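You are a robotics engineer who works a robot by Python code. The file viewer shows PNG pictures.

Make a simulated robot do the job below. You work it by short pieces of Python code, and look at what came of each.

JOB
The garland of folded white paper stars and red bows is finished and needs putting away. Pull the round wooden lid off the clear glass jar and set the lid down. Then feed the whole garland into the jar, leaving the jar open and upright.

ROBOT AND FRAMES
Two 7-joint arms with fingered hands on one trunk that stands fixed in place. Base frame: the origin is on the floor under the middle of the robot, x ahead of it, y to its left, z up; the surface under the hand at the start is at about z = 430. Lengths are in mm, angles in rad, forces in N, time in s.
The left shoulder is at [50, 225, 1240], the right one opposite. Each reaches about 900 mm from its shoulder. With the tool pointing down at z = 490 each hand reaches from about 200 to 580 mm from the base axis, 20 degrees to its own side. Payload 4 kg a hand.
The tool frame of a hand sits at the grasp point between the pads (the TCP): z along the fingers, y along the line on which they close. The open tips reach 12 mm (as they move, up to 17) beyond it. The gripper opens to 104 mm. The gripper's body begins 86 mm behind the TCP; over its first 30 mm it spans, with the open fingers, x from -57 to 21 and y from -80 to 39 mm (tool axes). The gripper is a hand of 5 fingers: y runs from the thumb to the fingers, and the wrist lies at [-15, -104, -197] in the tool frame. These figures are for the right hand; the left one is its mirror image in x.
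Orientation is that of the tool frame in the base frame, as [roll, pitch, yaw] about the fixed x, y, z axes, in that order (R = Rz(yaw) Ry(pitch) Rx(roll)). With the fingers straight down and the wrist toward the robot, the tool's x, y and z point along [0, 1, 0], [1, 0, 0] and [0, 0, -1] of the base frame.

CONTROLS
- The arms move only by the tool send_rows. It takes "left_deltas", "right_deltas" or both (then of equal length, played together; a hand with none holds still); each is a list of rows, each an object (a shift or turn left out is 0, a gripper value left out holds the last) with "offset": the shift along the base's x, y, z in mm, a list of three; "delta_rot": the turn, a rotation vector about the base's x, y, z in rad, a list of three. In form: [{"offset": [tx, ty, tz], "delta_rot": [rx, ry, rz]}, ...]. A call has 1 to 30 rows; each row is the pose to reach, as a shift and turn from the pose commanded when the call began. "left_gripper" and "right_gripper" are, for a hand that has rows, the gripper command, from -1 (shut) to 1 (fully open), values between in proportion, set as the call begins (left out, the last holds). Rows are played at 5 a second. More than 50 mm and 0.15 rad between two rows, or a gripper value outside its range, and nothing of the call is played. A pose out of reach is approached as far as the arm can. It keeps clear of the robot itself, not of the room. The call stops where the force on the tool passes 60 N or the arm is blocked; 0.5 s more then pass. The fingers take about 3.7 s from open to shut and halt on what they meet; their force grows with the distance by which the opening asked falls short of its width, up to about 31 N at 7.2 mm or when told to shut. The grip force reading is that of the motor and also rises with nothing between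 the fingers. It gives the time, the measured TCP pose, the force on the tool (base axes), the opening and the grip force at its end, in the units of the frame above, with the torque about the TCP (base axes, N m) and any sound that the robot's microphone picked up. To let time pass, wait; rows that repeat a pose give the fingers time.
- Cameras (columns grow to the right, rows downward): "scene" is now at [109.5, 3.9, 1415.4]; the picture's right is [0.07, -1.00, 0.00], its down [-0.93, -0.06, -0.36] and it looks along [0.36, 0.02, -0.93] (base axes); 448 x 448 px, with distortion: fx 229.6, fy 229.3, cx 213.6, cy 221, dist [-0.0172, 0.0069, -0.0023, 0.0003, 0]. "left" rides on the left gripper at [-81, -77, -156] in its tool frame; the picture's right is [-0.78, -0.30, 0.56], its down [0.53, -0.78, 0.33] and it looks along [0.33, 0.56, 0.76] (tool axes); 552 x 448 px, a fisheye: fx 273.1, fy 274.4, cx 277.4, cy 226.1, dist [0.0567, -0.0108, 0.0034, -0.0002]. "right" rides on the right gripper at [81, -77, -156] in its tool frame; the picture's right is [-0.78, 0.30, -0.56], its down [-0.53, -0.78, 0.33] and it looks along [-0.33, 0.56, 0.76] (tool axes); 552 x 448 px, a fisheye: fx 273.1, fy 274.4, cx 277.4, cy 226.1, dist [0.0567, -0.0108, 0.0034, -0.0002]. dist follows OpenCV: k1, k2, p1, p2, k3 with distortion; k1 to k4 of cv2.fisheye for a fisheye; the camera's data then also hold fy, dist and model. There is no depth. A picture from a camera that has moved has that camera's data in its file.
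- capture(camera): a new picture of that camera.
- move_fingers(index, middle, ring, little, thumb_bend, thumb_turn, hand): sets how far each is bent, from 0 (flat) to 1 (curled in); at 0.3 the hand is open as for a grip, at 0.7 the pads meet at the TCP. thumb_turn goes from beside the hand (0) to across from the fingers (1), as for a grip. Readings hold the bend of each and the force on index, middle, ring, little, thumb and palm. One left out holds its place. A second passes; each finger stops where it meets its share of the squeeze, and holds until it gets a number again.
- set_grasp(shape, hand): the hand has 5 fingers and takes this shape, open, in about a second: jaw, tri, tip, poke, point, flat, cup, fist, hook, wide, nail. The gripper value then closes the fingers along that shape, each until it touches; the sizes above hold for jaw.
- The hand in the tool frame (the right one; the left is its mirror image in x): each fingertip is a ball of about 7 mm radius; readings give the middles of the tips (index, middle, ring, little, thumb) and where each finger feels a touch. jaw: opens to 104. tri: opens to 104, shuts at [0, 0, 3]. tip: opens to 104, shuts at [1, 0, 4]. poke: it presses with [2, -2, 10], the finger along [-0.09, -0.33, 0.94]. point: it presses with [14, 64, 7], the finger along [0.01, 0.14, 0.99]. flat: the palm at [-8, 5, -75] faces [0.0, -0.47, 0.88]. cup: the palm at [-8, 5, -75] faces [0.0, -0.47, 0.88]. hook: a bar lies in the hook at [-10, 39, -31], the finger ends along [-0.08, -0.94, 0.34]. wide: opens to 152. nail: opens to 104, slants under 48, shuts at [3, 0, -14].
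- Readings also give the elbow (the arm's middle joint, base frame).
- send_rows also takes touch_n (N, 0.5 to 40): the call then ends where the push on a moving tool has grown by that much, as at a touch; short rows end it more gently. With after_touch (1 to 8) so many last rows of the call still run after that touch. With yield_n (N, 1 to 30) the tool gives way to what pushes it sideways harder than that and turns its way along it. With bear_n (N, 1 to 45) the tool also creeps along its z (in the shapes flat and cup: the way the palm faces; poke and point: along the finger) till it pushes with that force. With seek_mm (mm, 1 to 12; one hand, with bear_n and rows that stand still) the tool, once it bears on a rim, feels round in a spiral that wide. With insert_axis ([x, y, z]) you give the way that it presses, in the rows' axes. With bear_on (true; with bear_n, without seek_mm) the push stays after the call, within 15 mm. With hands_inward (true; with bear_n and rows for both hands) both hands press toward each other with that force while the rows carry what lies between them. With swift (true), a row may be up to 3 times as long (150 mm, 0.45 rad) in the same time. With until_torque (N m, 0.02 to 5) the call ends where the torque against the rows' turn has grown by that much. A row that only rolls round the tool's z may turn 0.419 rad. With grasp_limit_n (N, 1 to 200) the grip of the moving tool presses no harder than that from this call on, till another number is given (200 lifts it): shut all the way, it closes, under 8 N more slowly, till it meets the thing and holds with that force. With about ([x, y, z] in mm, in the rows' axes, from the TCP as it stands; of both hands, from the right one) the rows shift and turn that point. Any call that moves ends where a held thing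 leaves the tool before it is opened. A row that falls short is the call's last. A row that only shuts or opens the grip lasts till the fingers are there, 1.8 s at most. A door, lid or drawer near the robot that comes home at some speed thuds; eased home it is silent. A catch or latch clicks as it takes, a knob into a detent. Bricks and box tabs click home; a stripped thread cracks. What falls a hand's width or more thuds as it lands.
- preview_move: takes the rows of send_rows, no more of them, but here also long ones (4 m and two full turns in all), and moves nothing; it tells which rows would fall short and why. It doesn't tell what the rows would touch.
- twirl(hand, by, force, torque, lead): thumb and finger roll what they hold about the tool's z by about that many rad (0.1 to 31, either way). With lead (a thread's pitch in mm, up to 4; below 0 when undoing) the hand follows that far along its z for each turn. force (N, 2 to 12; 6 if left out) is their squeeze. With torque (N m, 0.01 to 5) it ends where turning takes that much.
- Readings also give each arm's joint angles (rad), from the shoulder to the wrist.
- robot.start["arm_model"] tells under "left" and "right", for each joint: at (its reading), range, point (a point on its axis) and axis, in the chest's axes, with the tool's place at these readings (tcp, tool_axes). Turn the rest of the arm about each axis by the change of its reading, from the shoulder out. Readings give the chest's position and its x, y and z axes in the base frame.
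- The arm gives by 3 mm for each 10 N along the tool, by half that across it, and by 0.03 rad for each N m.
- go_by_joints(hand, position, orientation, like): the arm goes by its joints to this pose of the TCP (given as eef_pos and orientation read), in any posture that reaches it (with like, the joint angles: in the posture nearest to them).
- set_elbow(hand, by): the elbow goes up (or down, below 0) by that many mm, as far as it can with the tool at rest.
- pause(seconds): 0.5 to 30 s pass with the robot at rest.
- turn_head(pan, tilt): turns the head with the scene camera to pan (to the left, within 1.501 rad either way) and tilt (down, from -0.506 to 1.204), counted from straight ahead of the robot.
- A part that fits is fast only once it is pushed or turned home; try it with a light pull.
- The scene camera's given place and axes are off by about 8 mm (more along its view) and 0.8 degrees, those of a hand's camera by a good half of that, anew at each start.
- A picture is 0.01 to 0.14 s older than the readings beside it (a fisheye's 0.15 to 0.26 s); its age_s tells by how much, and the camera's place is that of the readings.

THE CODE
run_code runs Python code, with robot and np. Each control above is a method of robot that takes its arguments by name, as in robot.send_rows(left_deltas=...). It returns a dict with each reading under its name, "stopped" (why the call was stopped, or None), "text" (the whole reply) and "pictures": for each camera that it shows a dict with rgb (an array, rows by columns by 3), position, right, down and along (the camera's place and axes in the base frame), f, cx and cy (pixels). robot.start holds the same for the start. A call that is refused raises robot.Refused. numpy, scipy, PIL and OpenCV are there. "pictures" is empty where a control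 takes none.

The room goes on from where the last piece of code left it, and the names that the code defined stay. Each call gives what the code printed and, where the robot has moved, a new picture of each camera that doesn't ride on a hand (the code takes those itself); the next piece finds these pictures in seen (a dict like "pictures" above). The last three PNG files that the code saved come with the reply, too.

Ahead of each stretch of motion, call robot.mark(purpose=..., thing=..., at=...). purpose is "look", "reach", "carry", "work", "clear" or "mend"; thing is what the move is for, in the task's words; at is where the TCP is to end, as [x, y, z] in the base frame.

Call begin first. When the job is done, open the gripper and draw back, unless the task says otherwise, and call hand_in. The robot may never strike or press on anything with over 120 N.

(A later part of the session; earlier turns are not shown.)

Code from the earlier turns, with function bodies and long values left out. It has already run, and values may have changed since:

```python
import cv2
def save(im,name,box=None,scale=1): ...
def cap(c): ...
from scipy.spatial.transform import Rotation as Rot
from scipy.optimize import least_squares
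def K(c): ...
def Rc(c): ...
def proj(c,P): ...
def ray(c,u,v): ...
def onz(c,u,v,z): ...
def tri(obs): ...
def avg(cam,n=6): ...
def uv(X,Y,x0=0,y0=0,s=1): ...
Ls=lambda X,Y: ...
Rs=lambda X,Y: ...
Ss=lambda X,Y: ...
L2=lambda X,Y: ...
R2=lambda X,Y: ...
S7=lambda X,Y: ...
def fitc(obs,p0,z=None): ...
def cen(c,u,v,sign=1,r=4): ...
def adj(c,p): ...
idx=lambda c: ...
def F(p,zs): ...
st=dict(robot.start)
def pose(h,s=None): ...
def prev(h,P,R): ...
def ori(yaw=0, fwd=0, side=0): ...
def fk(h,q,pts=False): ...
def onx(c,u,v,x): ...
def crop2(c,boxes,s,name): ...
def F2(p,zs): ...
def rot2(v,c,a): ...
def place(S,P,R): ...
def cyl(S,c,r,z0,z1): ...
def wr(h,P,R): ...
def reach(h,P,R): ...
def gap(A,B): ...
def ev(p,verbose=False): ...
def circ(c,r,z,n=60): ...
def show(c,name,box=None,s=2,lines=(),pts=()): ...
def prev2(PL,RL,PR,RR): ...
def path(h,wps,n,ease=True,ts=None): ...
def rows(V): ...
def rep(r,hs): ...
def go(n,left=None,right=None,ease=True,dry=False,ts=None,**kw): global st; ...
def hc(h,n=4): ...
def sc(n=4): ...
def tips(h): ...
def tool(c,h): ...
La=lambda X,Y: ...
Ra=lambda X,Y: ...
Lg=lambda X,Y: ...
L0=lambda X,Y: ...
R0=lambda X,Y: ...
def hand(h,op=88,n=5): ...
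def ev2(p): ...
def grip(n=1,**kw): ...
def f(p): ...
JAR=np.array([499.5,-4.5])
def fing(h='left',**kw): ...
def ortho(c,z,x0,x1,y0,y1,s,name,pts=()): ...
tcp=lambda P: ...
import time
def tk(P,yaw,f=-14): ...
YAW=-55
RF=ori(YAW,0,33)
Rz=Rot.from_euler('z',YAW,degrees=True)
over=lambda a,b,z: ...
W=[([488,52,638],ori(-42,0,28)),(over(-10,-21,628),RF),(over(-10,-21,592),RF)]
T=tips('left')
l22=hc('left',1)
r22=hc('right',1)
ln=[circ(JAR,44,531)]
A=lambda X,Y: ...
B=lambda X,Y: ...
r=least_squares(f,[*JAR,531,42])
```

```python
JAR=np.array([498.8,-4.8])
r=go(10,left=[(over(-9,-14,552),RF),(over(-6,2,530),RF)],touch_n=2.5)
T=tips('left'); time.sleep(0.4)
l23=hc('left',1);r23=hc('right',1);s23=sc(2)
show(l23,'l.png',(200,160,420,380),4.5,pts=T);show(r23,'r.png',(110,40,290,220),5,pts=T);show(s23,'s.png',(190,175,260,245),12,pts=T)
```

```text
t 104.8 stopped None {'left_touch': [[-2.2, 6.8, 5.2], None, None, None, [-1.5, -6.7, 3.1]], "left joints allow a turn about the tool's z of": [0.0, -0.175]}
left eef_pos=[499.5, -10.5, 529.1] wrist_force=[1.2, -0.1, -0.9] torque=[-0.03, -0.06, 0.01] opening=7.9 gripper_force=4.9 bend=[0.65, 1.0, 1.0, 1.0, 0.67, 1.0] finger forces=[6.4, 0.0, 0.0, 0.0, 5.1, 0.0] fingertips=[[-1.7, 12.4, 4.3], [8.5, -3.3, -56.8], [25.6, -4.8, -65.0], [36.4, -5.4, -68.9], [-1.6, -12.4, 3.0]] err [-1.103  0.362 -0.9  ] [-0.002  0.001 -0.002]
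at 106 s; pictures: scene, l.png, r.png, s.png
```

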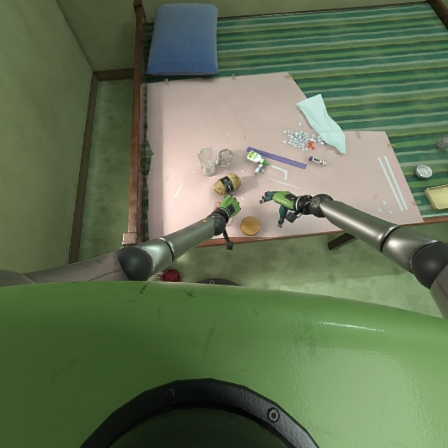

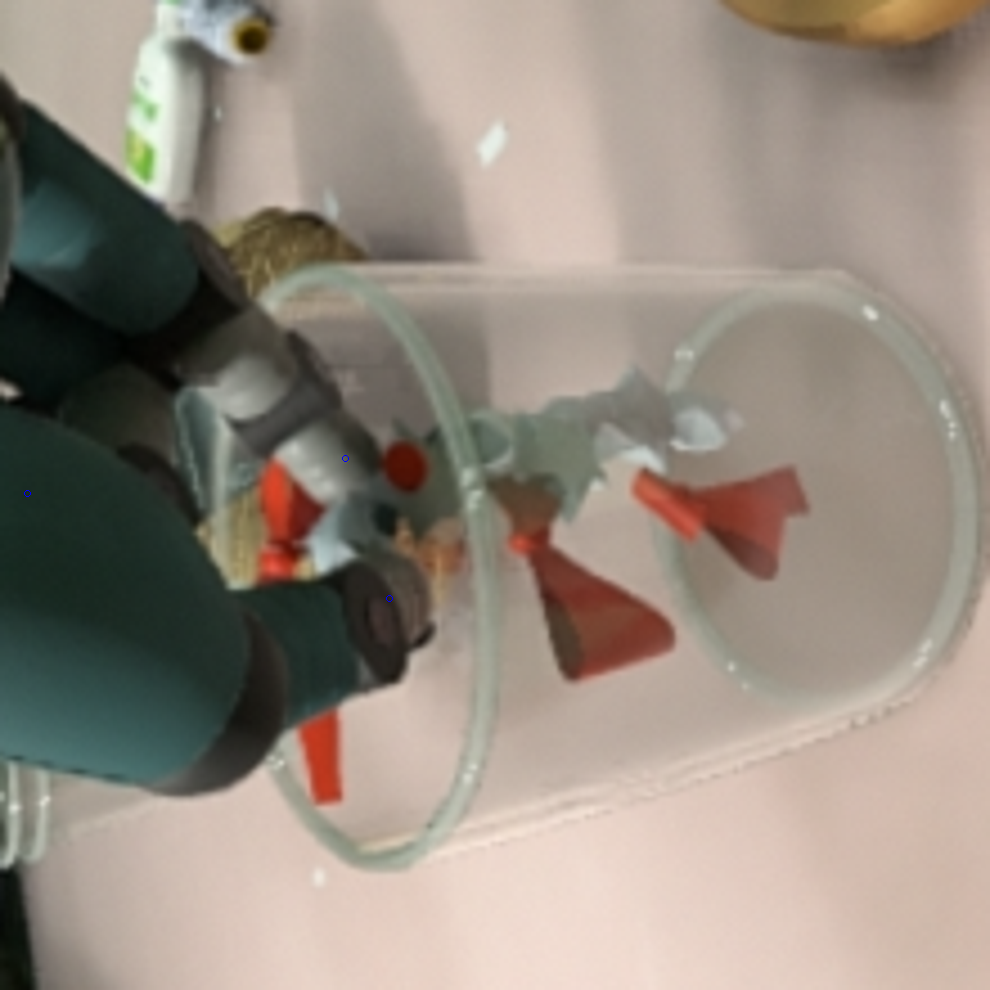

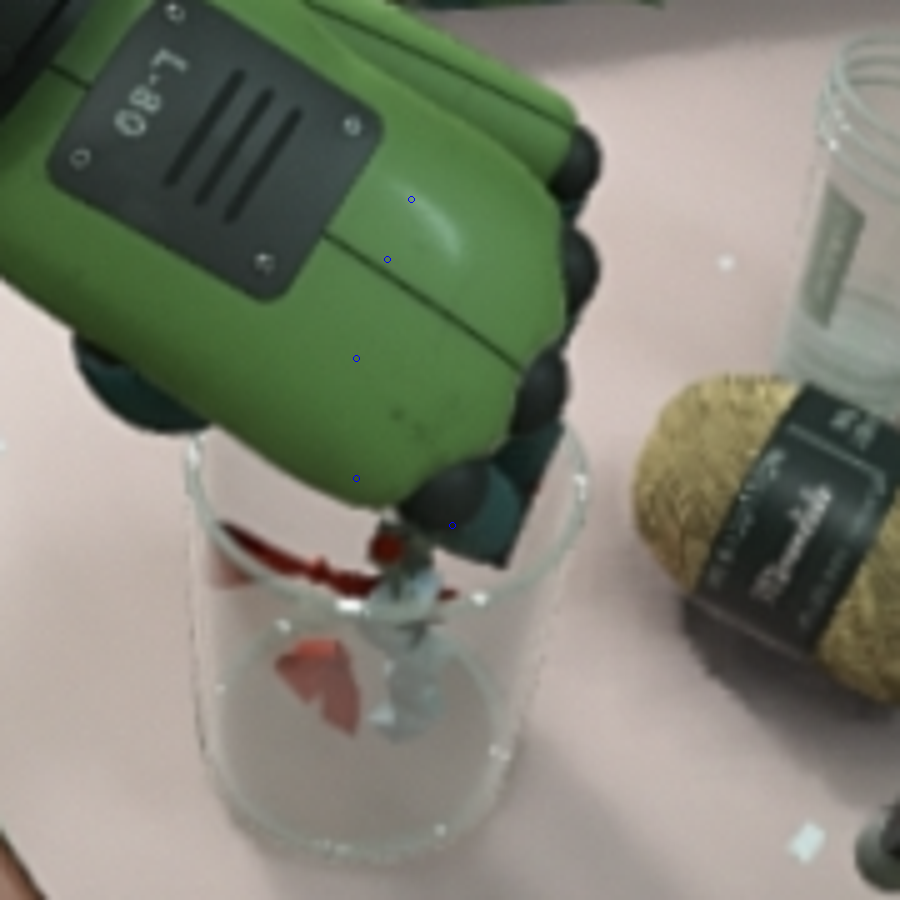

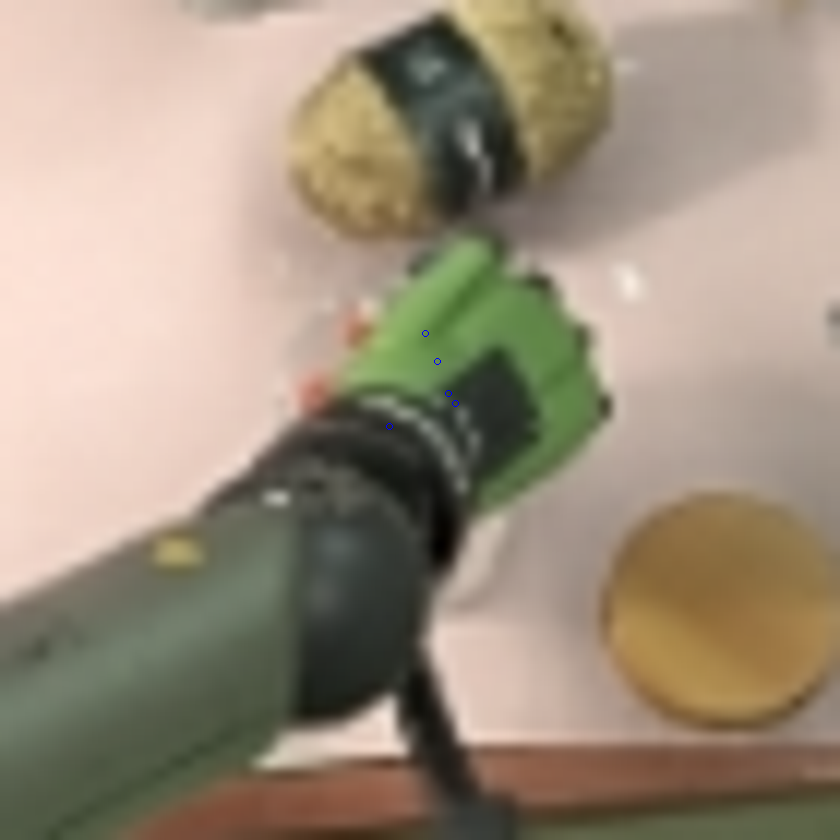

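```python
robot.mark(purpose='clear',thing='garland: let go in the jar and draw back',at=[450,130,650])
grip(left_gripper=-0.55)
T=tips('left'); time.sleep(0.8)
l24=hc('left',1);r24=hc('right',1)
show(l24,'l.png',(200,160,420,380),4.5,pts=T);show(r24,'r.png',(110,40,290,220),5,pts=T)
```

```text
t 107.3 stopped None {'left_mean force': [0.24, 0.22, -0.01], 'right_mean force': [-0.12, -0.12, 0.11], "left joints allow a turn about the tool's z of": [0.0, -0.175]}
left eef_pos=[499.3, -10.4, 529.0] wrist_force=[-1.3, 0.8, 0.6] torque=[0.0, -0.03, -0.02] opening=20.8 gripper_force=0.0 bend=[0.6, 0.95, 0.96, 0.96, 0.61, 1.0] finger forces=[0.0, 0.0, 0.0, 0.0, 0.0, 0.0] fingertips=[[-0.2, 18.7, 4.7], [8.3, -4.1, -49.9], [24.6, -6.8, -56.6], [37.0, -7.7, -61.8], [0.4, -18.4, 2.2]] err [-1.303  0.462 -1.   ] [-0.002  0.001 -0.002]
at 108 s; pictures: scene, l.png, r.png
```

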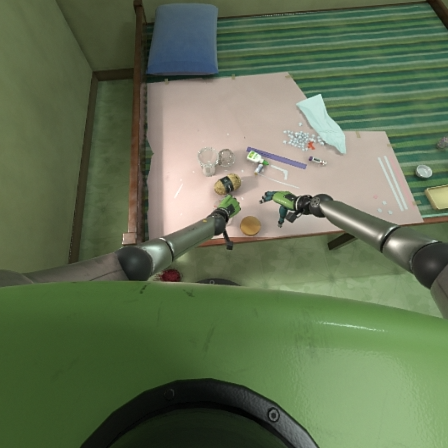

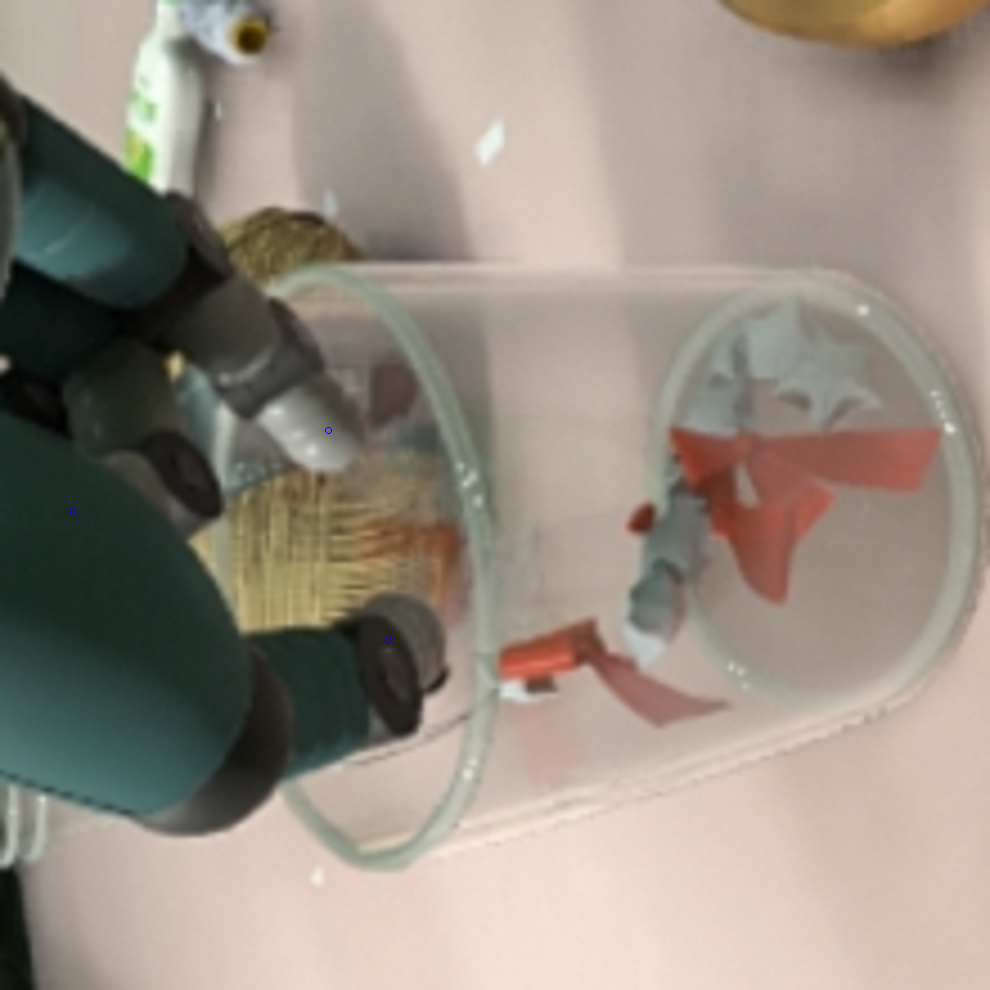

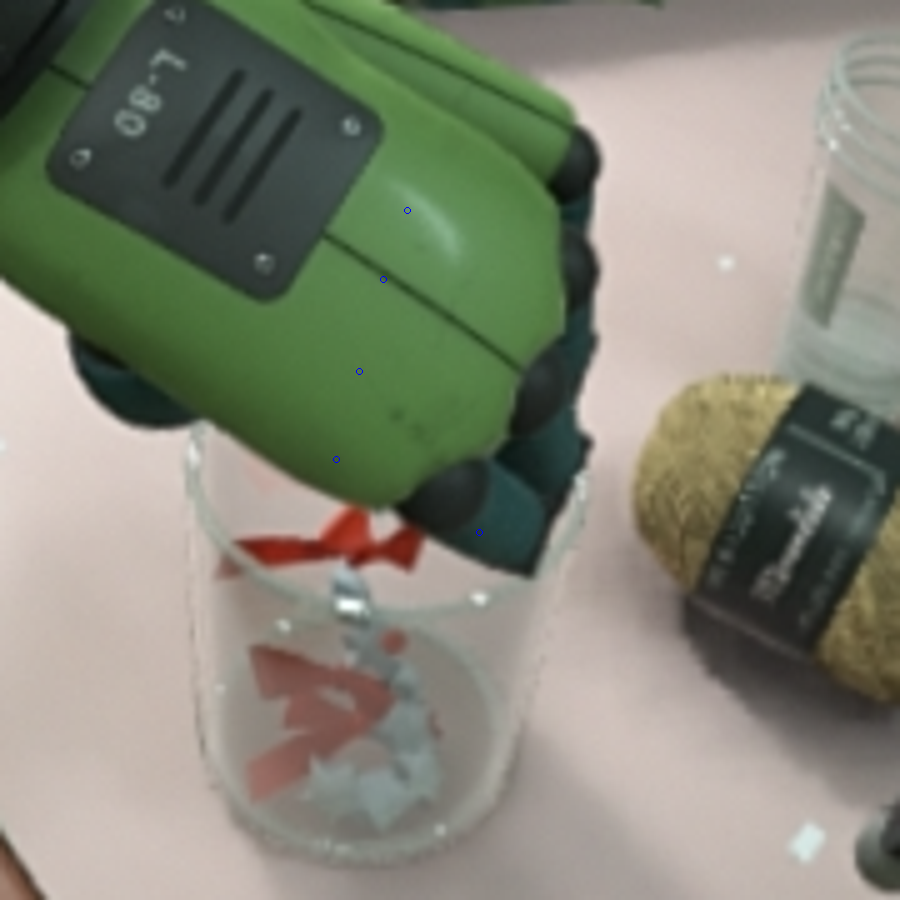

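```python
l25=hc('left',6);r25=hc('right',4)
show(l25,'l.png',(240,270,370,370),8);show(r25,'r.png',(135,110,245,220),8)
A=lambda X,Y:(l24,*uv(X,Y,200,160,4.5));B=lambda X,Y:(r24,*uv(X,Y,110,40,5))
for n,a,b in[('red',(642,518),(394,641)),('knot',(583,645),(360,550)),('s6',(652,610),(347,600)),('s0',(830,390),(328,785))]:
    P,e=tri([A(*a),B(*b)]); print(n,P,np.hypot(*(P[:2]-JAR)),e)
for X,Y in[(515,690),(470,712),(335,765),(290,800)]:
    c,u,v=A(X,Y); d=ray(c,u,v)
    print([(np.round(c['position']+t*d),round(np.hypot(*((c['position']+t*d)[:2]-JAR)))) for t in(200,220,235,250)])
```

```text
red [506.184  -4.251 465.442] 7.404121973506885 [array([-0.2,  0.2]), array([-0. ,  0.2])]
knot [504.621  16.202 480.782] 21.794059009772397 [array([ 0.1, -0.1]), array([ 0. , -0.1])]
s6 [499.39   10.957 469.04 ] 15.76765850197175 [array([ 0.2, -0.2]), array([ 0. , -0.1])]
s0 [477.936 -26.043 444.913] 29.7751857951471 [array([-0.2,  0.2]), array([-0. ,  0.2])]
[(array([493.,  18., 503.]), 23), (array([509.,  23., 493.]), 30), (array([521.,  27., 485.]), 39), (array([533.,  31., 476.]), 50)]
[(array([496.,  21., 510.]), 26), (array([513.,  27., 500.]), 34), (array([525.,  31., 492.]), 44), (array([537.,  35., 485.]), 55)]
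[(array([505.,  28., 530.]), 33), (array([522.,  34., 522.]), 46), (array([535.,  39., 516.]), 57), (array([548.,  44., 510.]), 69)]
[(array([506.,  33., 537.]), 39), (array([524.,  40., 530.]), 51), (array([537.,  45., 525.]), 62), (array([549.,  50., 519.]), 75)]
at 111 s; pictures: l.png, r.png
```

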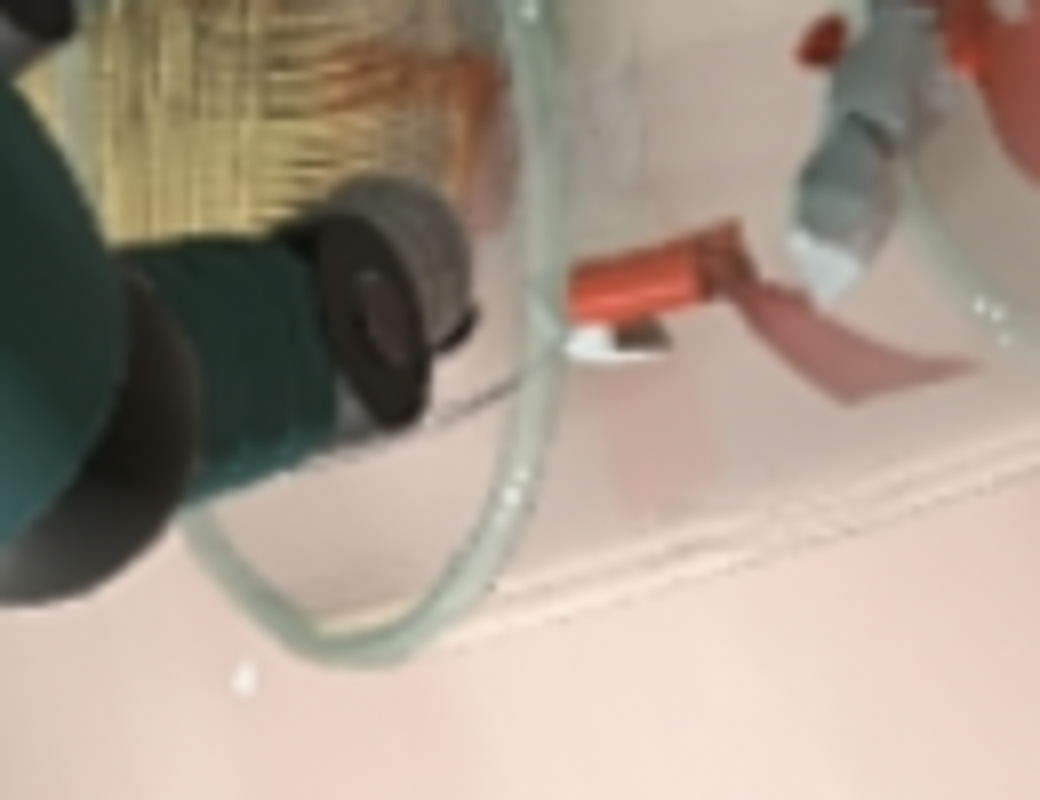

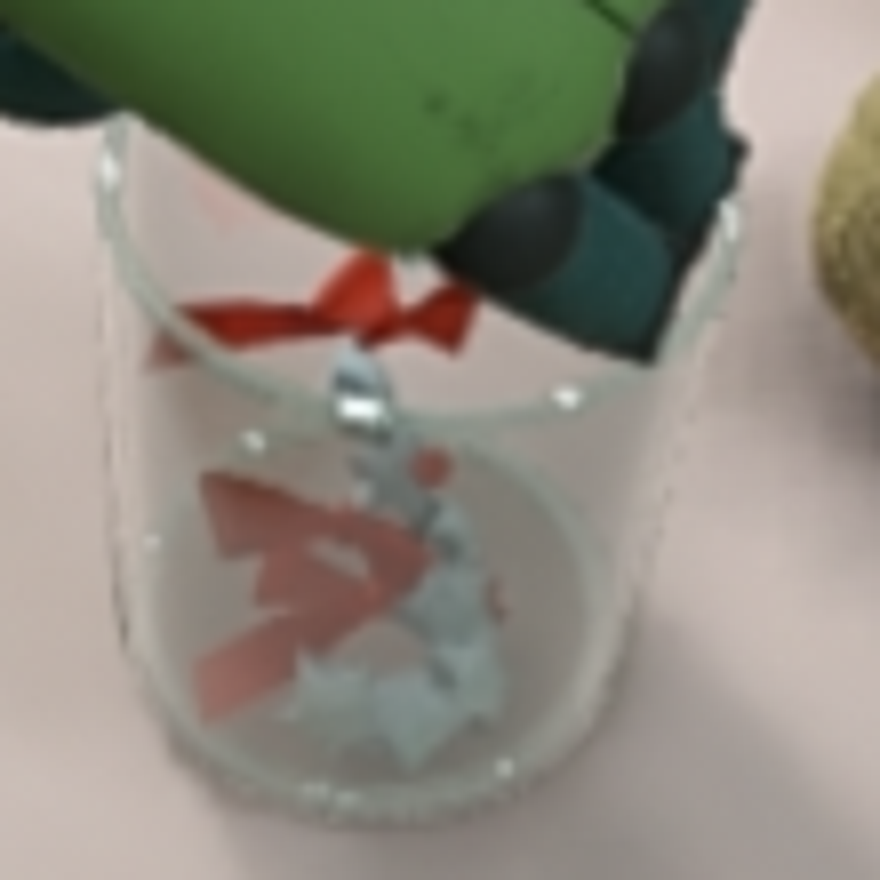

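```python
r=go(6,left=[([497,-10,552],RF),([490,0,575],ori(-50,0,25))])
T=tips('left'); time.sleep(0.4)
l26=hc('left',6);r26=hc('right',6)
show(l26,'l.png',(260,200,440,370),6);show(r26,'r.png',(135,90,245,220),8)
```

```text
t 114.7 stopped None {"left joints allow a turn about the tool's z of": [1.571, -0.698]}
left eef_pos=[489.6, -1.0, 574.6] wrist_force=[1.0, -0.1, 0.7] torque=[-0.02, 0.0, 0.03] opening=20.9 gripper_force=0.0 bend=[0.6, 0.93, 0.95, 0.96, 0.61, 1.0] finger forces=[0.1, 0.0, 0.0, 0.0, 0.0, 0.0] fingertips=[[-0.2, 18.7, 4.7], [9.8, -4.2, -47.4], [25.0, -7.2, -56.2], [37.0, -7.7, -61.8], [0.4, -18.4, 2.2]] err [-0.4 -1.  -0.4] [-0.003 -0.    -0.002]
at 116 s; pictures: scene, l.png, r.png
```

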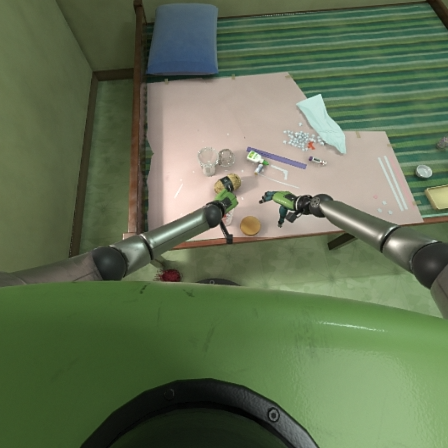

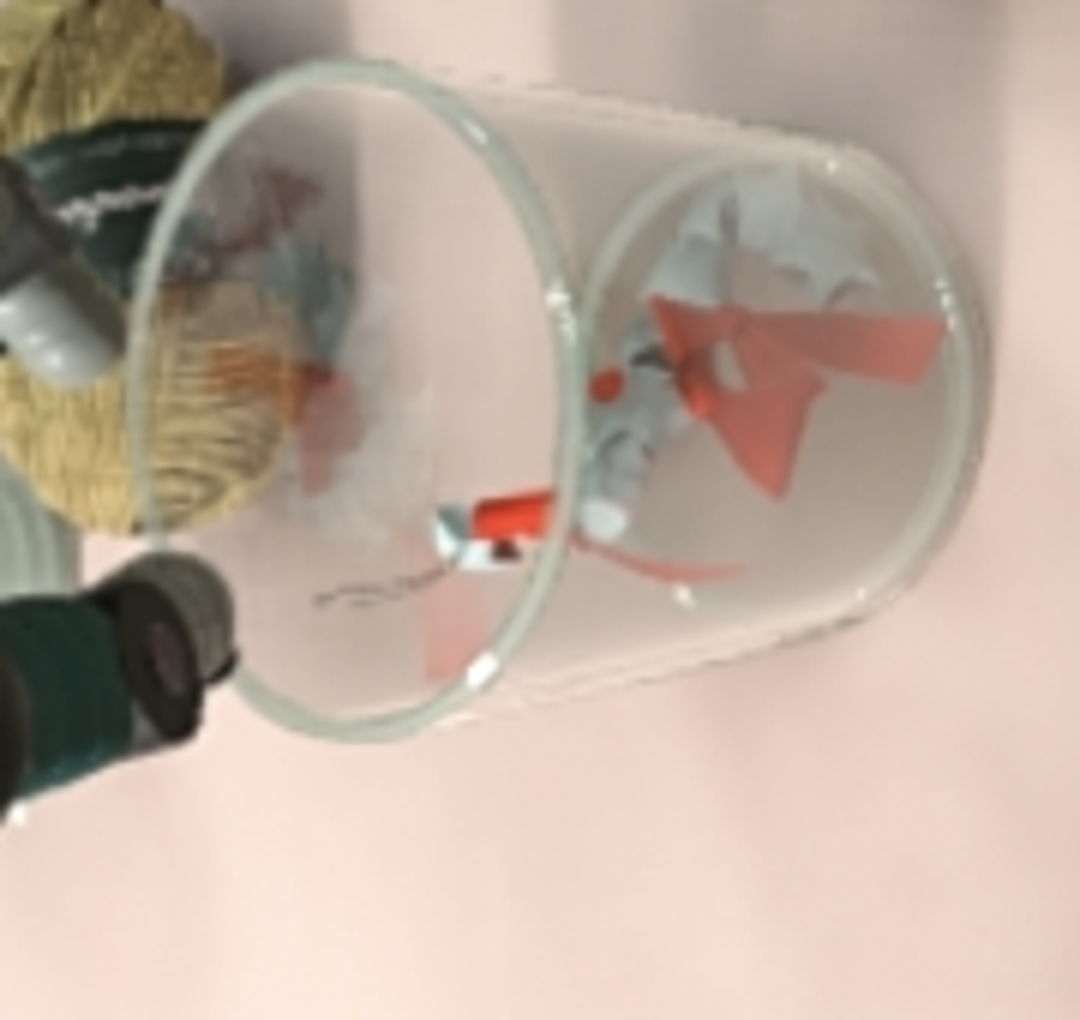

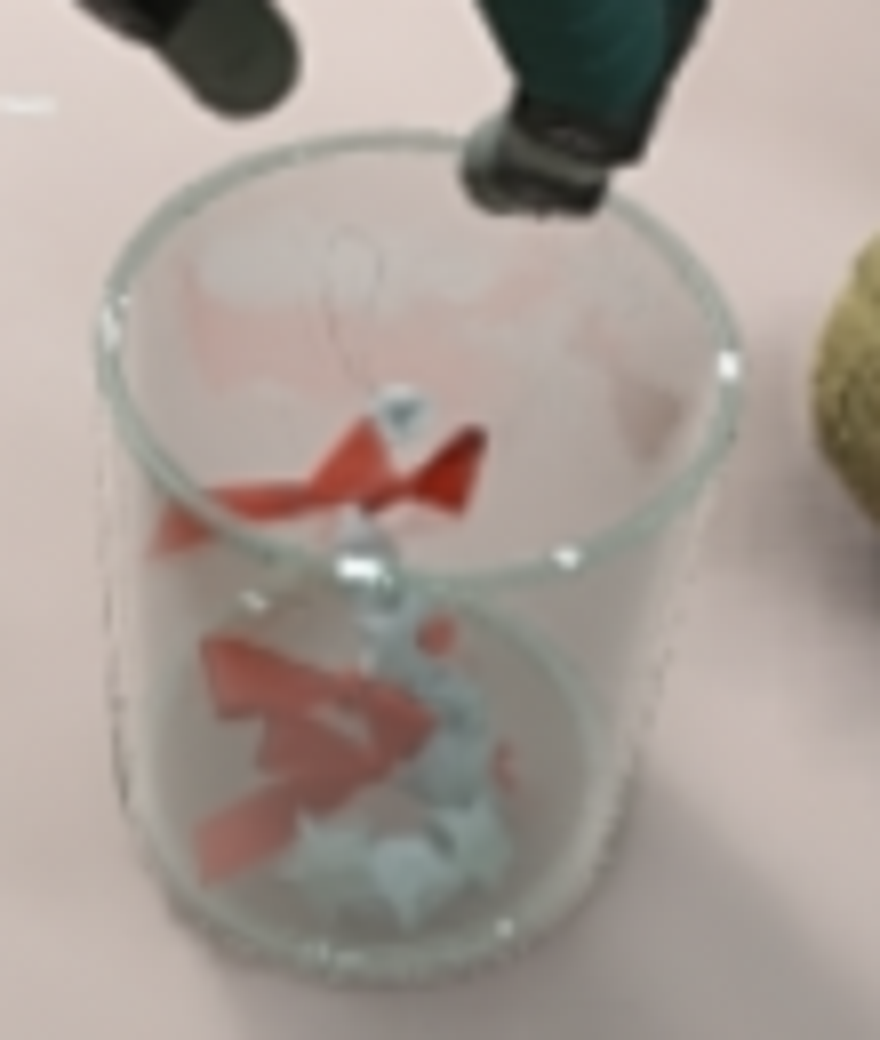

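```python
A=lambda X,Y:(l26,*uv(X,Y,260,200,6));B=lambda X,Y:(r26,*uv(X,Y,135,90,8))
for n,a,b in[('end',(470,545),(402,412)),('loop',(315,600),(348,228))]:
    P,e=tri([A(*a),B(*b)]); print(n,P,np.hypot(*(P[:2]-JAR)),e)
if P[2]<527:
    r=go(10,left=[([480,25,615],ori(-42,0,19)),([450,170,670],ori(-15,0,0))],left_gripper=1)
    time.sleep(1.5)
    l27=hc('left',3);r27=hc('right',6);s27=sc(3)
    show(l27,'l.png');show(r27,'r.png',(110,80,330,320),4.5);show(s27,'s.png',(165,125,305,245),7)
```

```text
end [509.009  18.324 492.556] 25.277467859636698 [array([-0.1,  0. ]), array([-0. ,  0.1])]
loop [497.177  20.135 533.536] 24.987562364770962 [array([ 0.3, -0.1]), array([ 0.1, -0.2])]
at 116 s; pictures: none, as the robot has not moved
```

```python
O=[A(*x) for x in[(135,400),(165,220),(250,105),(350,68),(470,125),(555,280),(577,430),(550,570),(470,690),(370,735),(270,700),(150,520)]]+[B(*x) for x in[(107,340),(150,235),(260,165),(390,140),(660,235),(735,370),(690,490),(570,560),(440,580),(280,550),(150,460)]]
r=least_squares(f,[*JAR,531,42]); print(r.x,r.fun.round(1))
for n,a,b in[('wingtop',(475,520),(368,425)),('knot',(570,530),(375,497)),('tail',(710,572),(160,535)),('s6',(615,480),(360,560)),('red',(606,385),(437,637))]:
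    P,e=tri([A(*a),B(*b)]); print(n,P,np.hypot(*(P[:2]-JAR)),e)
```

```text
[497.104  -6.868 535.573  43.164] [ 0.2  0.8 -0.  -0.1 -0.6 -0.7  0.1  0.4  0.4  0.5 -0.6  0.4  0.3  0.1
 -0.7 -0.5 -0.5  0.1  0.1 -0.3 -0.   0.2  0.4]
wingtop [499.85   11.757 500.576] 16.590240598747776 [array([ 0.9, -0.4]), array([ 0.3, -0.6])]
knot [504.702  16.712 475.025] 22.30698845027926 [array([-0.6,  0.3]), array([-0.2,  0.5])]
tail [466.72   13.994 487.226] 37.1800839207213 [array([ 1.1, -0.4]), array([ 0.4, -0.7])]
s6 [498.224   7.613 472.425] 12.42668908321016 [array([-0.3,  0.1]), array([-0.1,  0.2])]
red [506.419  -6.448 465.756] 7.7956410325247205 [array([ 0.4, -0.1]), array([ 0.1, -0.2])]
at 116 s; pictures: none, as the robot has not moved
```

```python
JAR=np.array([497.3,-6.6]); ZRIM=536.5
def chains(ch,n=7):
    S=[];L=[]
    for nm,c in ch:
        for i in range(len(c)-1):
            for t in np.linspace(0,1,n):
                S.append([*(np.array(c[i][0])*(1-t)+np.array(c[i+1][0])*t),c[i][1]*(1-t)+c[i+1][1]*t]);L.append(nm+str(i))
    return np.array(S),np.array(L)
def pointhand(it):
    it=np.array(it,float); m=np.array([-7,30,-75.])
    return chains([('i',[(m,12),(m+(it-m)*.55+[0,2,-2],9.5),(it,7)]),
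     ('m',[([11,31,-74],11),([10,24,-27],9.5),([10,-2,-32],8)]),('r',[([28,29,-77],11),([26,20,-33],9.5),([25,-5,-41],8)]),('l',[([45,22,-82],11),([40,14,-45],9),([37,-6,-49],8)]),
     ('t',[([-6,-21,-93],14),([-6,-26,-72],17),([-4,-33,-47],11),([-1,-31,-12],8),([0,-18,2],7)]),
     ('p',[([-5,22,-81],13),([-1,-35,-113],17)]),('p',[([20,22,-81],13),([20,-35,-113],17)])])
def wall(S):
    dr=np.abs(np.hypot(*(S[:,:2]-JAR).T)-43.3)-1.3; dz=S[:,2]-ZRIM
    return np.where(dz>0,np.hypot(np.maximum(dr,0),dz),dr)-S[:,3]
it=np.array([-8,91,-17.]); S,L=pointhand(it)
for z in(486,478):
    res=[]
    for yaw in range(-100,1,10):
        for fw in range(-65,-15,5):
            for sd in range(-10,41,5):
                R=ori(yaw,fw,sd); P=np.array([505,13,z])-R.apply(it)
                if reach('left',P,R)<670:
                    d=wall(place(S,P,R)); res.append((round(d.min(),1),yaw,fw,sd,L[d.argmin()],round(reach('left',P,R))))
    res.sort(reverse=True)
    for y in(-100,-90,-80,-70,-60,-50,-30): print(z,[x for x in res if x[1]==y][:2])
```

```text
486 [(np.float64(5.6), -100, -45, 15, np.str_('m0'), 670), (np.float64(5.4), -100, -40, 15, np.str_('i0'), 668)]
486 [(np.float64(6.1), -90, -40, 15, np.str_('m0'), 666), (np.float64(4.9), -90, -40, 20, np.str_('i0'), 656)]
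486 [(np.float64(5.6), -80, -40, 15, np.str_('m0'), 665), (np.float64(5.0), -80, -40, 20, np.str_('m0'), 656)]
486 [(np.float64(6.6), -70, -35, 10, np.str_('i0'), 667), (np.float64(5.8), -70, -35, 15, np.str_('m0'), 658)]
486 [(np.float64(5.8), -60, -35, 10, np.str_('m0'), 664), (np.float64(4.6), -60, -35, 15, np.str_('m0'), 658)]
486 [(np.float64(6.0), -50, -35, 5, np.str_('m0'), 669), (np.float64(5.6), -50, -30, 10, np.str_('i0'), 654)]
486 [(np.float64(4.7), -30, -30, 0, np.str_('i0'), 658), (np.float64(4.5), -30, -35, 0, np.str_('m0'), 668)]
478 [(np.float64(-0.4), -100, -40, 20, np.str_('i0'), 663), (np.float64(-1.4), -100, -45, 20, np.str_('m0'), 665)]
478 [(np.float64(-0.2), -90, -35, 15, np.str_('i0'), 669), (np.float64(-0.2), -90, -40, 20, np.str_('m0'), 662)]
478 [(np.float64(0.8), -80, -35, 15, np.str_('m0'), 666), (np.float64(-0.5), -80, -35, 20, np.str_('i0'), 658)]
478 [(np.float64(-0.1), -70, -35, 15, np.str_('m0'), 664), (np.float64(-1.0), -70, -30, 10, np.str_('i0'), 668)]
478 [(np.float64(0.8), -60, -30, 10, np.str_('i0'), 663), (np.float64(0.6), -60, -30, 15, np.str_('i0'), 657)]
478 [(np.float64(1.6), -50, -30, 5, np.str_('i0'), 667), (np.float64(1.0), -50, -30, 10, np.str_('m0'), 661)]
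478 [(np.float64(2.0), -30, -30, 0, np.str_('m0'), 664), (np.float64(0.5), -30, -25, 5, np.str_('i0'), 654)]
at 116 s; pictures: none, as the robot has not moved
```

```python
RP=ori(-50,-30,8)
robot.mark(purpose='work',thing='garland: tuck its end bow and loop down below the rim',at=[float(x) for x in np.array([505,13,485])-RP.apply(it)])
fing(index=0.05)
it=np.array(st['left_fingertips'][0]); print(it)
if st['left_bend'][0]<0.12:
    tp_=lambda P,R=RP:(np.array(P,float)-R.apply(it),R)
    go(8,left=[tp_([510,-10,572],ori(-50,-24,11)),tp_([502,4,545])])
    T=tips('left'); print(T); time.sleep(0.3)
    l28=hc('left',3);r28=hc('right',6)
    show(l28,'l.png',(170,90,400,300),4.5,pts=T);show(r28,'r.png',(115,50,255,220),6,pts=T)
```

```text
t 117.3 stopped None {'left_mean force': [0.02, -0.2, -0.14], 'right_mean force': [0.07, 0.24, 0.06]}
left eef_pos=[489.5, -0.9, 574.4] wrist_force=[0.5, 0.1, -0.1] torque=[-0.01, -0.02, -0.01] opening=36.7 gripper_force=0.0 bend=[0.49, 0.93, 0.95, 0.96, 0.61, 1.0] finger forces=[0.0, 0.0, 0.1, 0.0, 0.0, 0.0] fingertips=[[-5.1, 31.3, 6.8], [9.8, -4.2, -47.4], [25.0, -7.2, -56.2], [37.0, -7.7, -61.8], [-0.1, -19.9, 3.2]] err [-0.5 -0.9 -0.6] [-0.003 -0.    -0.002]
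[-5.1 31.3  6.8]
at 117 s; pictures: scene
```

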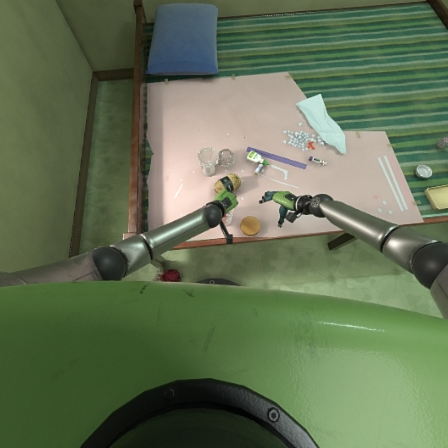

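```python
r=fing(index=0.05); print(r['text'][:300])
```

```text
t 120.6 stopped None {'left_mean force': [-0.09, 0.21, -0.1], 'right_mean force': [0.05, 0.01, -0.01]}
left eef_pos=[489.5, -0.9, 574.4] wrist_force=[0.8, 0.9, 0.2] torque=[-0.02, 0.05, 0.01] opening=59.5 gripper_force=0.0 bend=[0.33, 0.93, 0.95, 0.96, 0.51, 1.0] finger forces=[0.1, 0.0, 0.1, 0.0, 0.0, 0.0] fingertips=[[-8.2, 55.0, 3.2], [9.8, -4.2, -47.4], [25.0, -7.2, -56.2], [37.0, -7.7, -61.8], [-1.1, -20.0, 3.4]] err [-0.5 -0.9 -0.6] [-0.003 -0.    -0.002]
time: 120.6
left_eef_pos: [489.5, -0.9, 574.4]
left_orientation: [3.139, -0.435, 0.697]
left_wrist_force: [0.8, 0.9, 0.2]
left_mean force: [-0.09, 0.21, -0.1]
left_torque: [-0.02, 0.05, 0.01]
left_opening: 59.5
left_gripper_force: 0.0
left_shape: fingers
left_bend: [0.33, 0.93, 0.95, 0.96, 0.51, 1.0
at 121 s; pictures: scene
```

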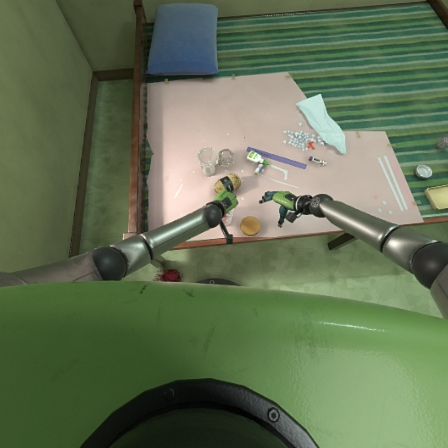

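```python
it=np.array([-8,91,-17.])
tp_=lambda P,R=RP:(np.array(P,float)-R.apply(it),R)
go(8,left=[tp_([510,-10,574],ori(-50,-24,11)),tp_([502,4,555])],grasp_limit_n=20)
if st['left_bend'][0]>0.12: fing(index=0.05)
T=tips('left'); print(T); time.sleep(0.3)
l28=hc('left',3);r28=hc('right',6)
show(l28,'l.png',(170,90,400,300),4.5,pts=T);show(r28,'r.png',(115,50,255,220),6,pts=T)
```

```text
t 124.6 stopped None {"left joints allow a turn about the tool's z of": [0.873, -1.222]}
left eef_pos=[449.2, 72.9, 586.8] wrist_force=[-0.3, -0.8, 0.6] torque=[0.01, 0.01, 0.03] opening=98.0 gripper_force=0.1 bend=[0.05, 0.93, 0.95, 0.96, 0.62, 1.0] finger forces=[0.0, 0.0, 0.0, 0.1, 0.0, 0.0] fingertips=[[-10.6, 91.0, -17.8], [9.8, -4.2, -47.4], [25.0, -7.2, -56.2], [37.0, -7.7, -61.8], [0.7, -19.7, 3.3]] err [ 0.533 -0.321  0.209] [-0.008 -0.001  0.002]
[[500.909   1.498 556.172]
 [464.913  60.305 631.014]
 [476.605  67.899 642.11 ]
 [486.669  73.342 648.795]
 [436.925  87.088 593.693]]
at 126 s; pictures: scene, l.png, r.png
```

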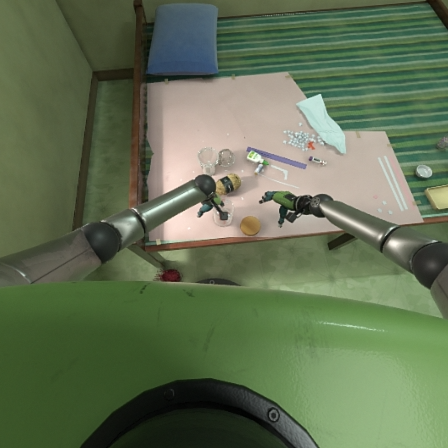

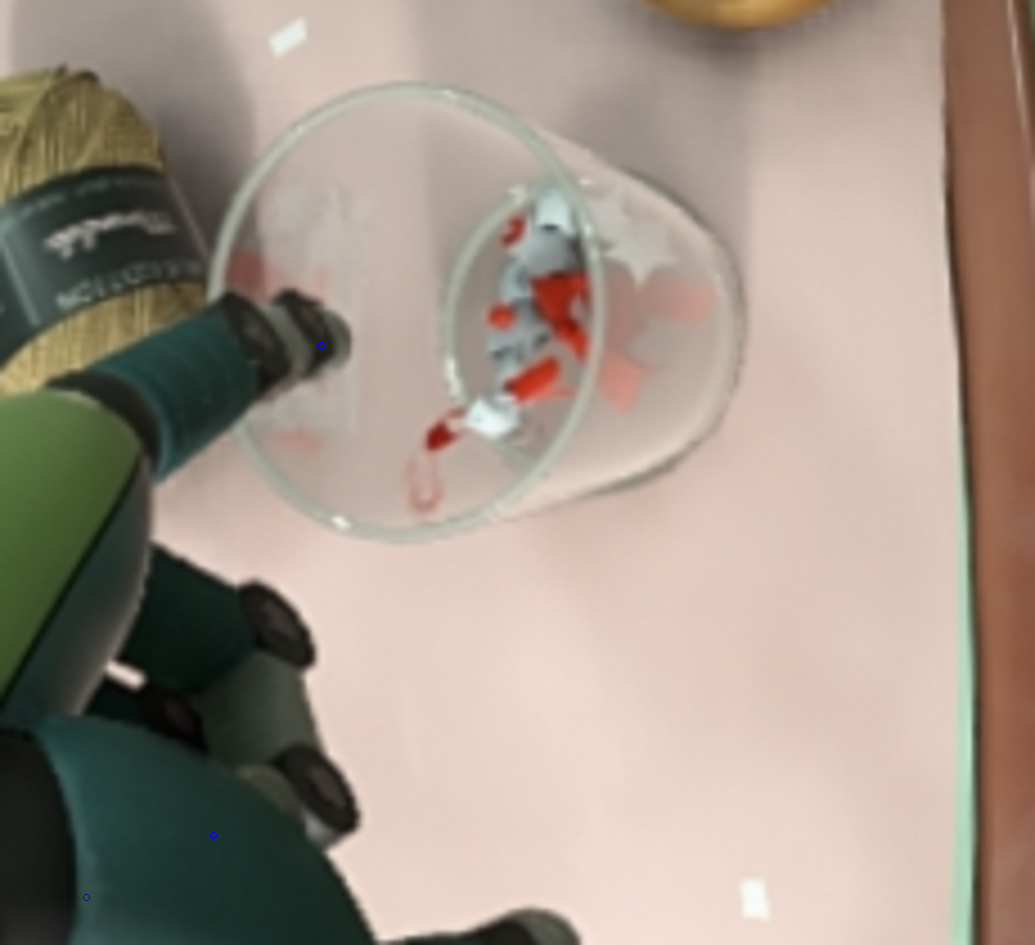

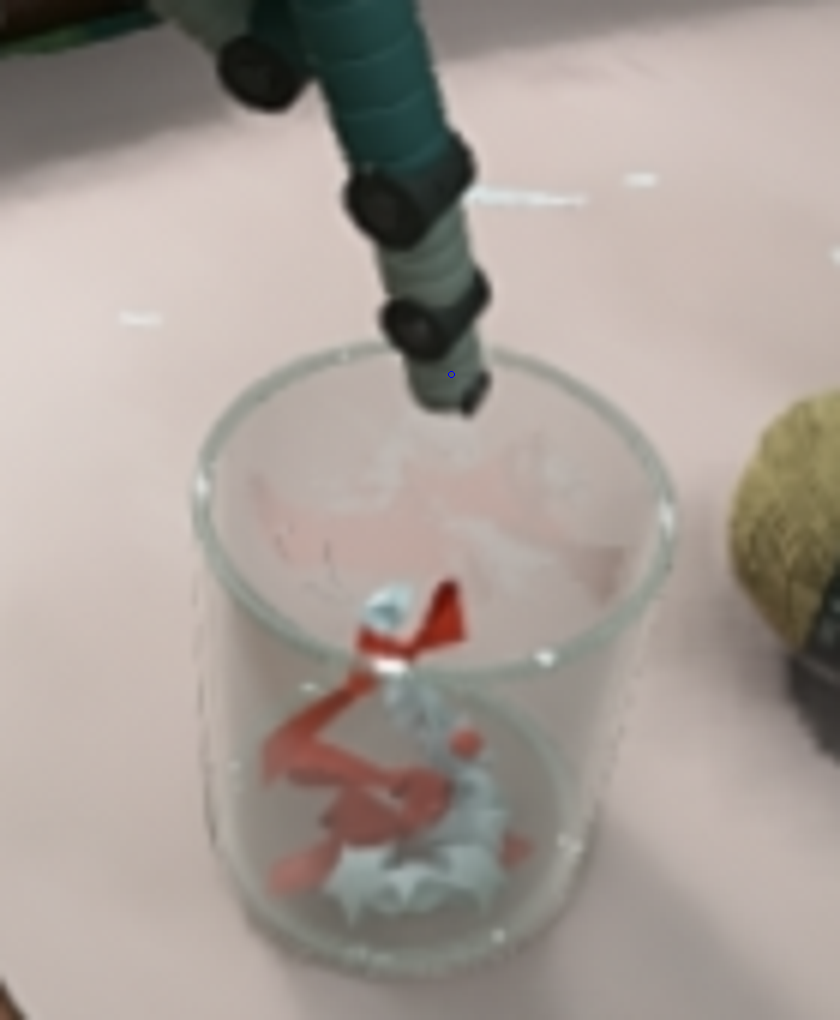

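```python
l29=hc('left',8);r29=hc('right',8)
def enh(c):
    d=dict(c); g=c['rgb']; d['rgb']=np.clip(g+2.0*(g-cv2.GaussianBlur(g,(0,0),1.5)),0,255); return d
show(enh(l29),'l.png',(230,120,340,220),9);show(enh(r29),'r.png',(140,100,235,215),9)
```

```text
at 129 s; pictures: l.png, r.png
```

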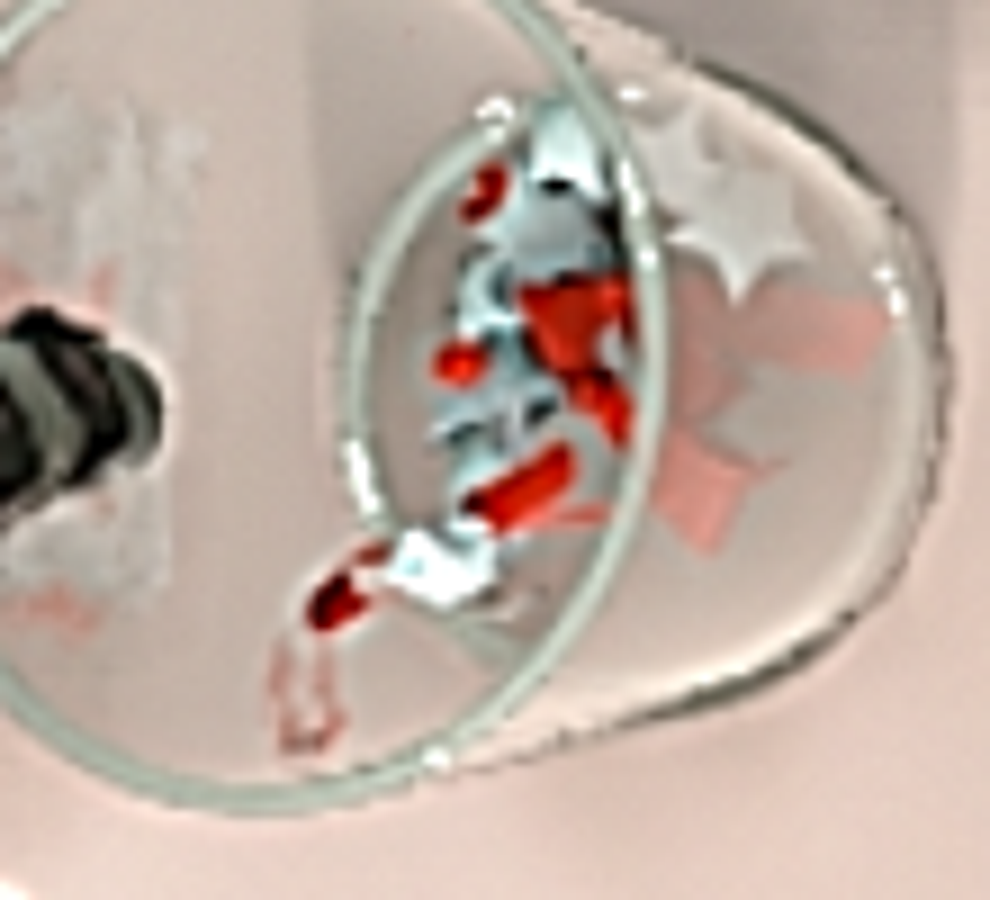

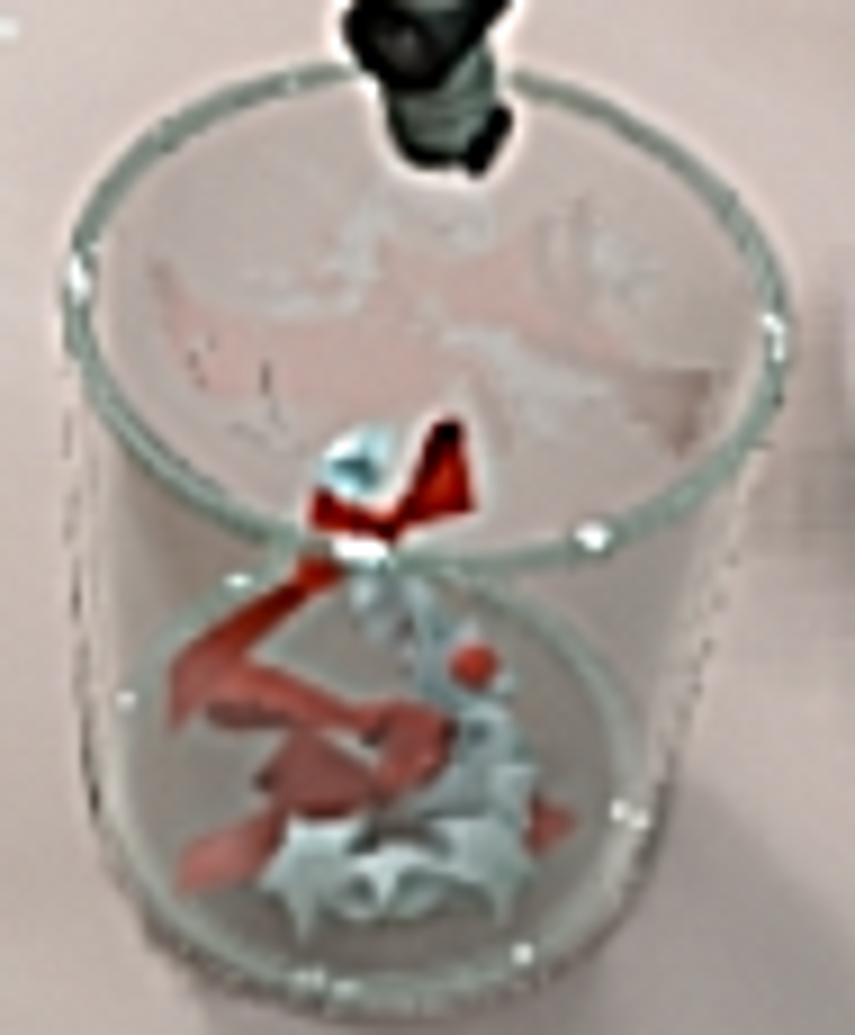

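```python
A=lambda X,Y:(l29,*uv(X,Y,230,120,9));B=lambda X,Y:(r29,*uv(X,Y,140,100,9))
E,e=tri([A(440,565),B(358,462)]); print('end',E,e)
print('wing',tri([A(330,610),B(447,425)]))
c,u,v=B(205,325); d=ray(c,u,v)
for t in range(290,390,10):
    P=c['position']+t*d; print(P,'len',round(np.linalg.norm(P-E)),'rad',round(np.hypot(*(P[:2]-JAR))),(proj(l29,P)[0]+.5-[230,120])*9)
```

```text
end [503.189  17.231 478.085] [array([ 0.9, -0. ]), array([ 0.6, -0.4])]
wing (array([521.53 ,  24.458, 471.433]), [array([ 0.6, -0. ]), array([ 0.4, -0.3])])
[464.576 -12.89  546.677] len 84 rad 33 [523.834 275.914]
[467.392  -6.368 539.639] len 75 rad 30 [522.896 353.933]
[470.207   0.154 532.601] len 66 rad 28 [521.978 426.751]
[473.022   6.676 525.562] len 57 rad 28 [521.083 494.777]
[475.838  13.198 518.524] len 49 rad 29 [520.215 558.388]
[478.653  19.719 511.486] len 42 rad 32 [519.374 617.939]
[481.469  26.241 504.448] len 35 rad 36 [518.562 673.752]
[484.284  32.763 497.409] len 31 rad 41 [517.778 726.126]
[487.1    39.285 490.371] len 30 rad 47 [517.023 775.334]
[489.915  45.807 483.333] len 32 rad 53 [516.295 821.624]
at 129 s; pictures: none, as the robot has not moved
```

```python
robot.mark(purpose='clear',thing='glass jar with the garland in it',at=[440,190,670])
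r=go(9,left=[([447,90,620],ori(-44,-24,6)),([440,190,670],ori(-15,0,0))],left_gripper=1)
time.sleep(1.5)
l30=hc('left',4);r30=hc('right',6);s30=sc(3)
show(l30,'l.png');show(r30,'r.png',(110,80,330,320),4.5);show(s30,'s.png',(165,125,305,245),7)
```

```text
t 131.2 stopped None {"left joints allow a turn about the tool's z of": [3.665, -1.571]}
left eef_pos=[441.6, 190.6, 669.8] wrist_force=[0.1, -0.3, -0.4] torque=[0.0, 0.0, -0.01] opening=95.5 gripper_force=0.0 bend=[0.32, 0.93, 0.95, 0.96, 0.33, 0.97] finger forces=[0.0, 0.0, 0.1, 0.0, 0.0, 0.0] fingertips=[[-0.2, 55.0, 3.6], [9.8, -4.2, -47.4], [25.0, -7.2, -56.2], [37.0, -7.7, -61.8], [0.0, -59.7, 1.8]] err [ 1.6  0.6 -0.2] [-0.005 -0.007  0.005]
at 134 s; pictures: scene, l.png, r.png, s.png
```

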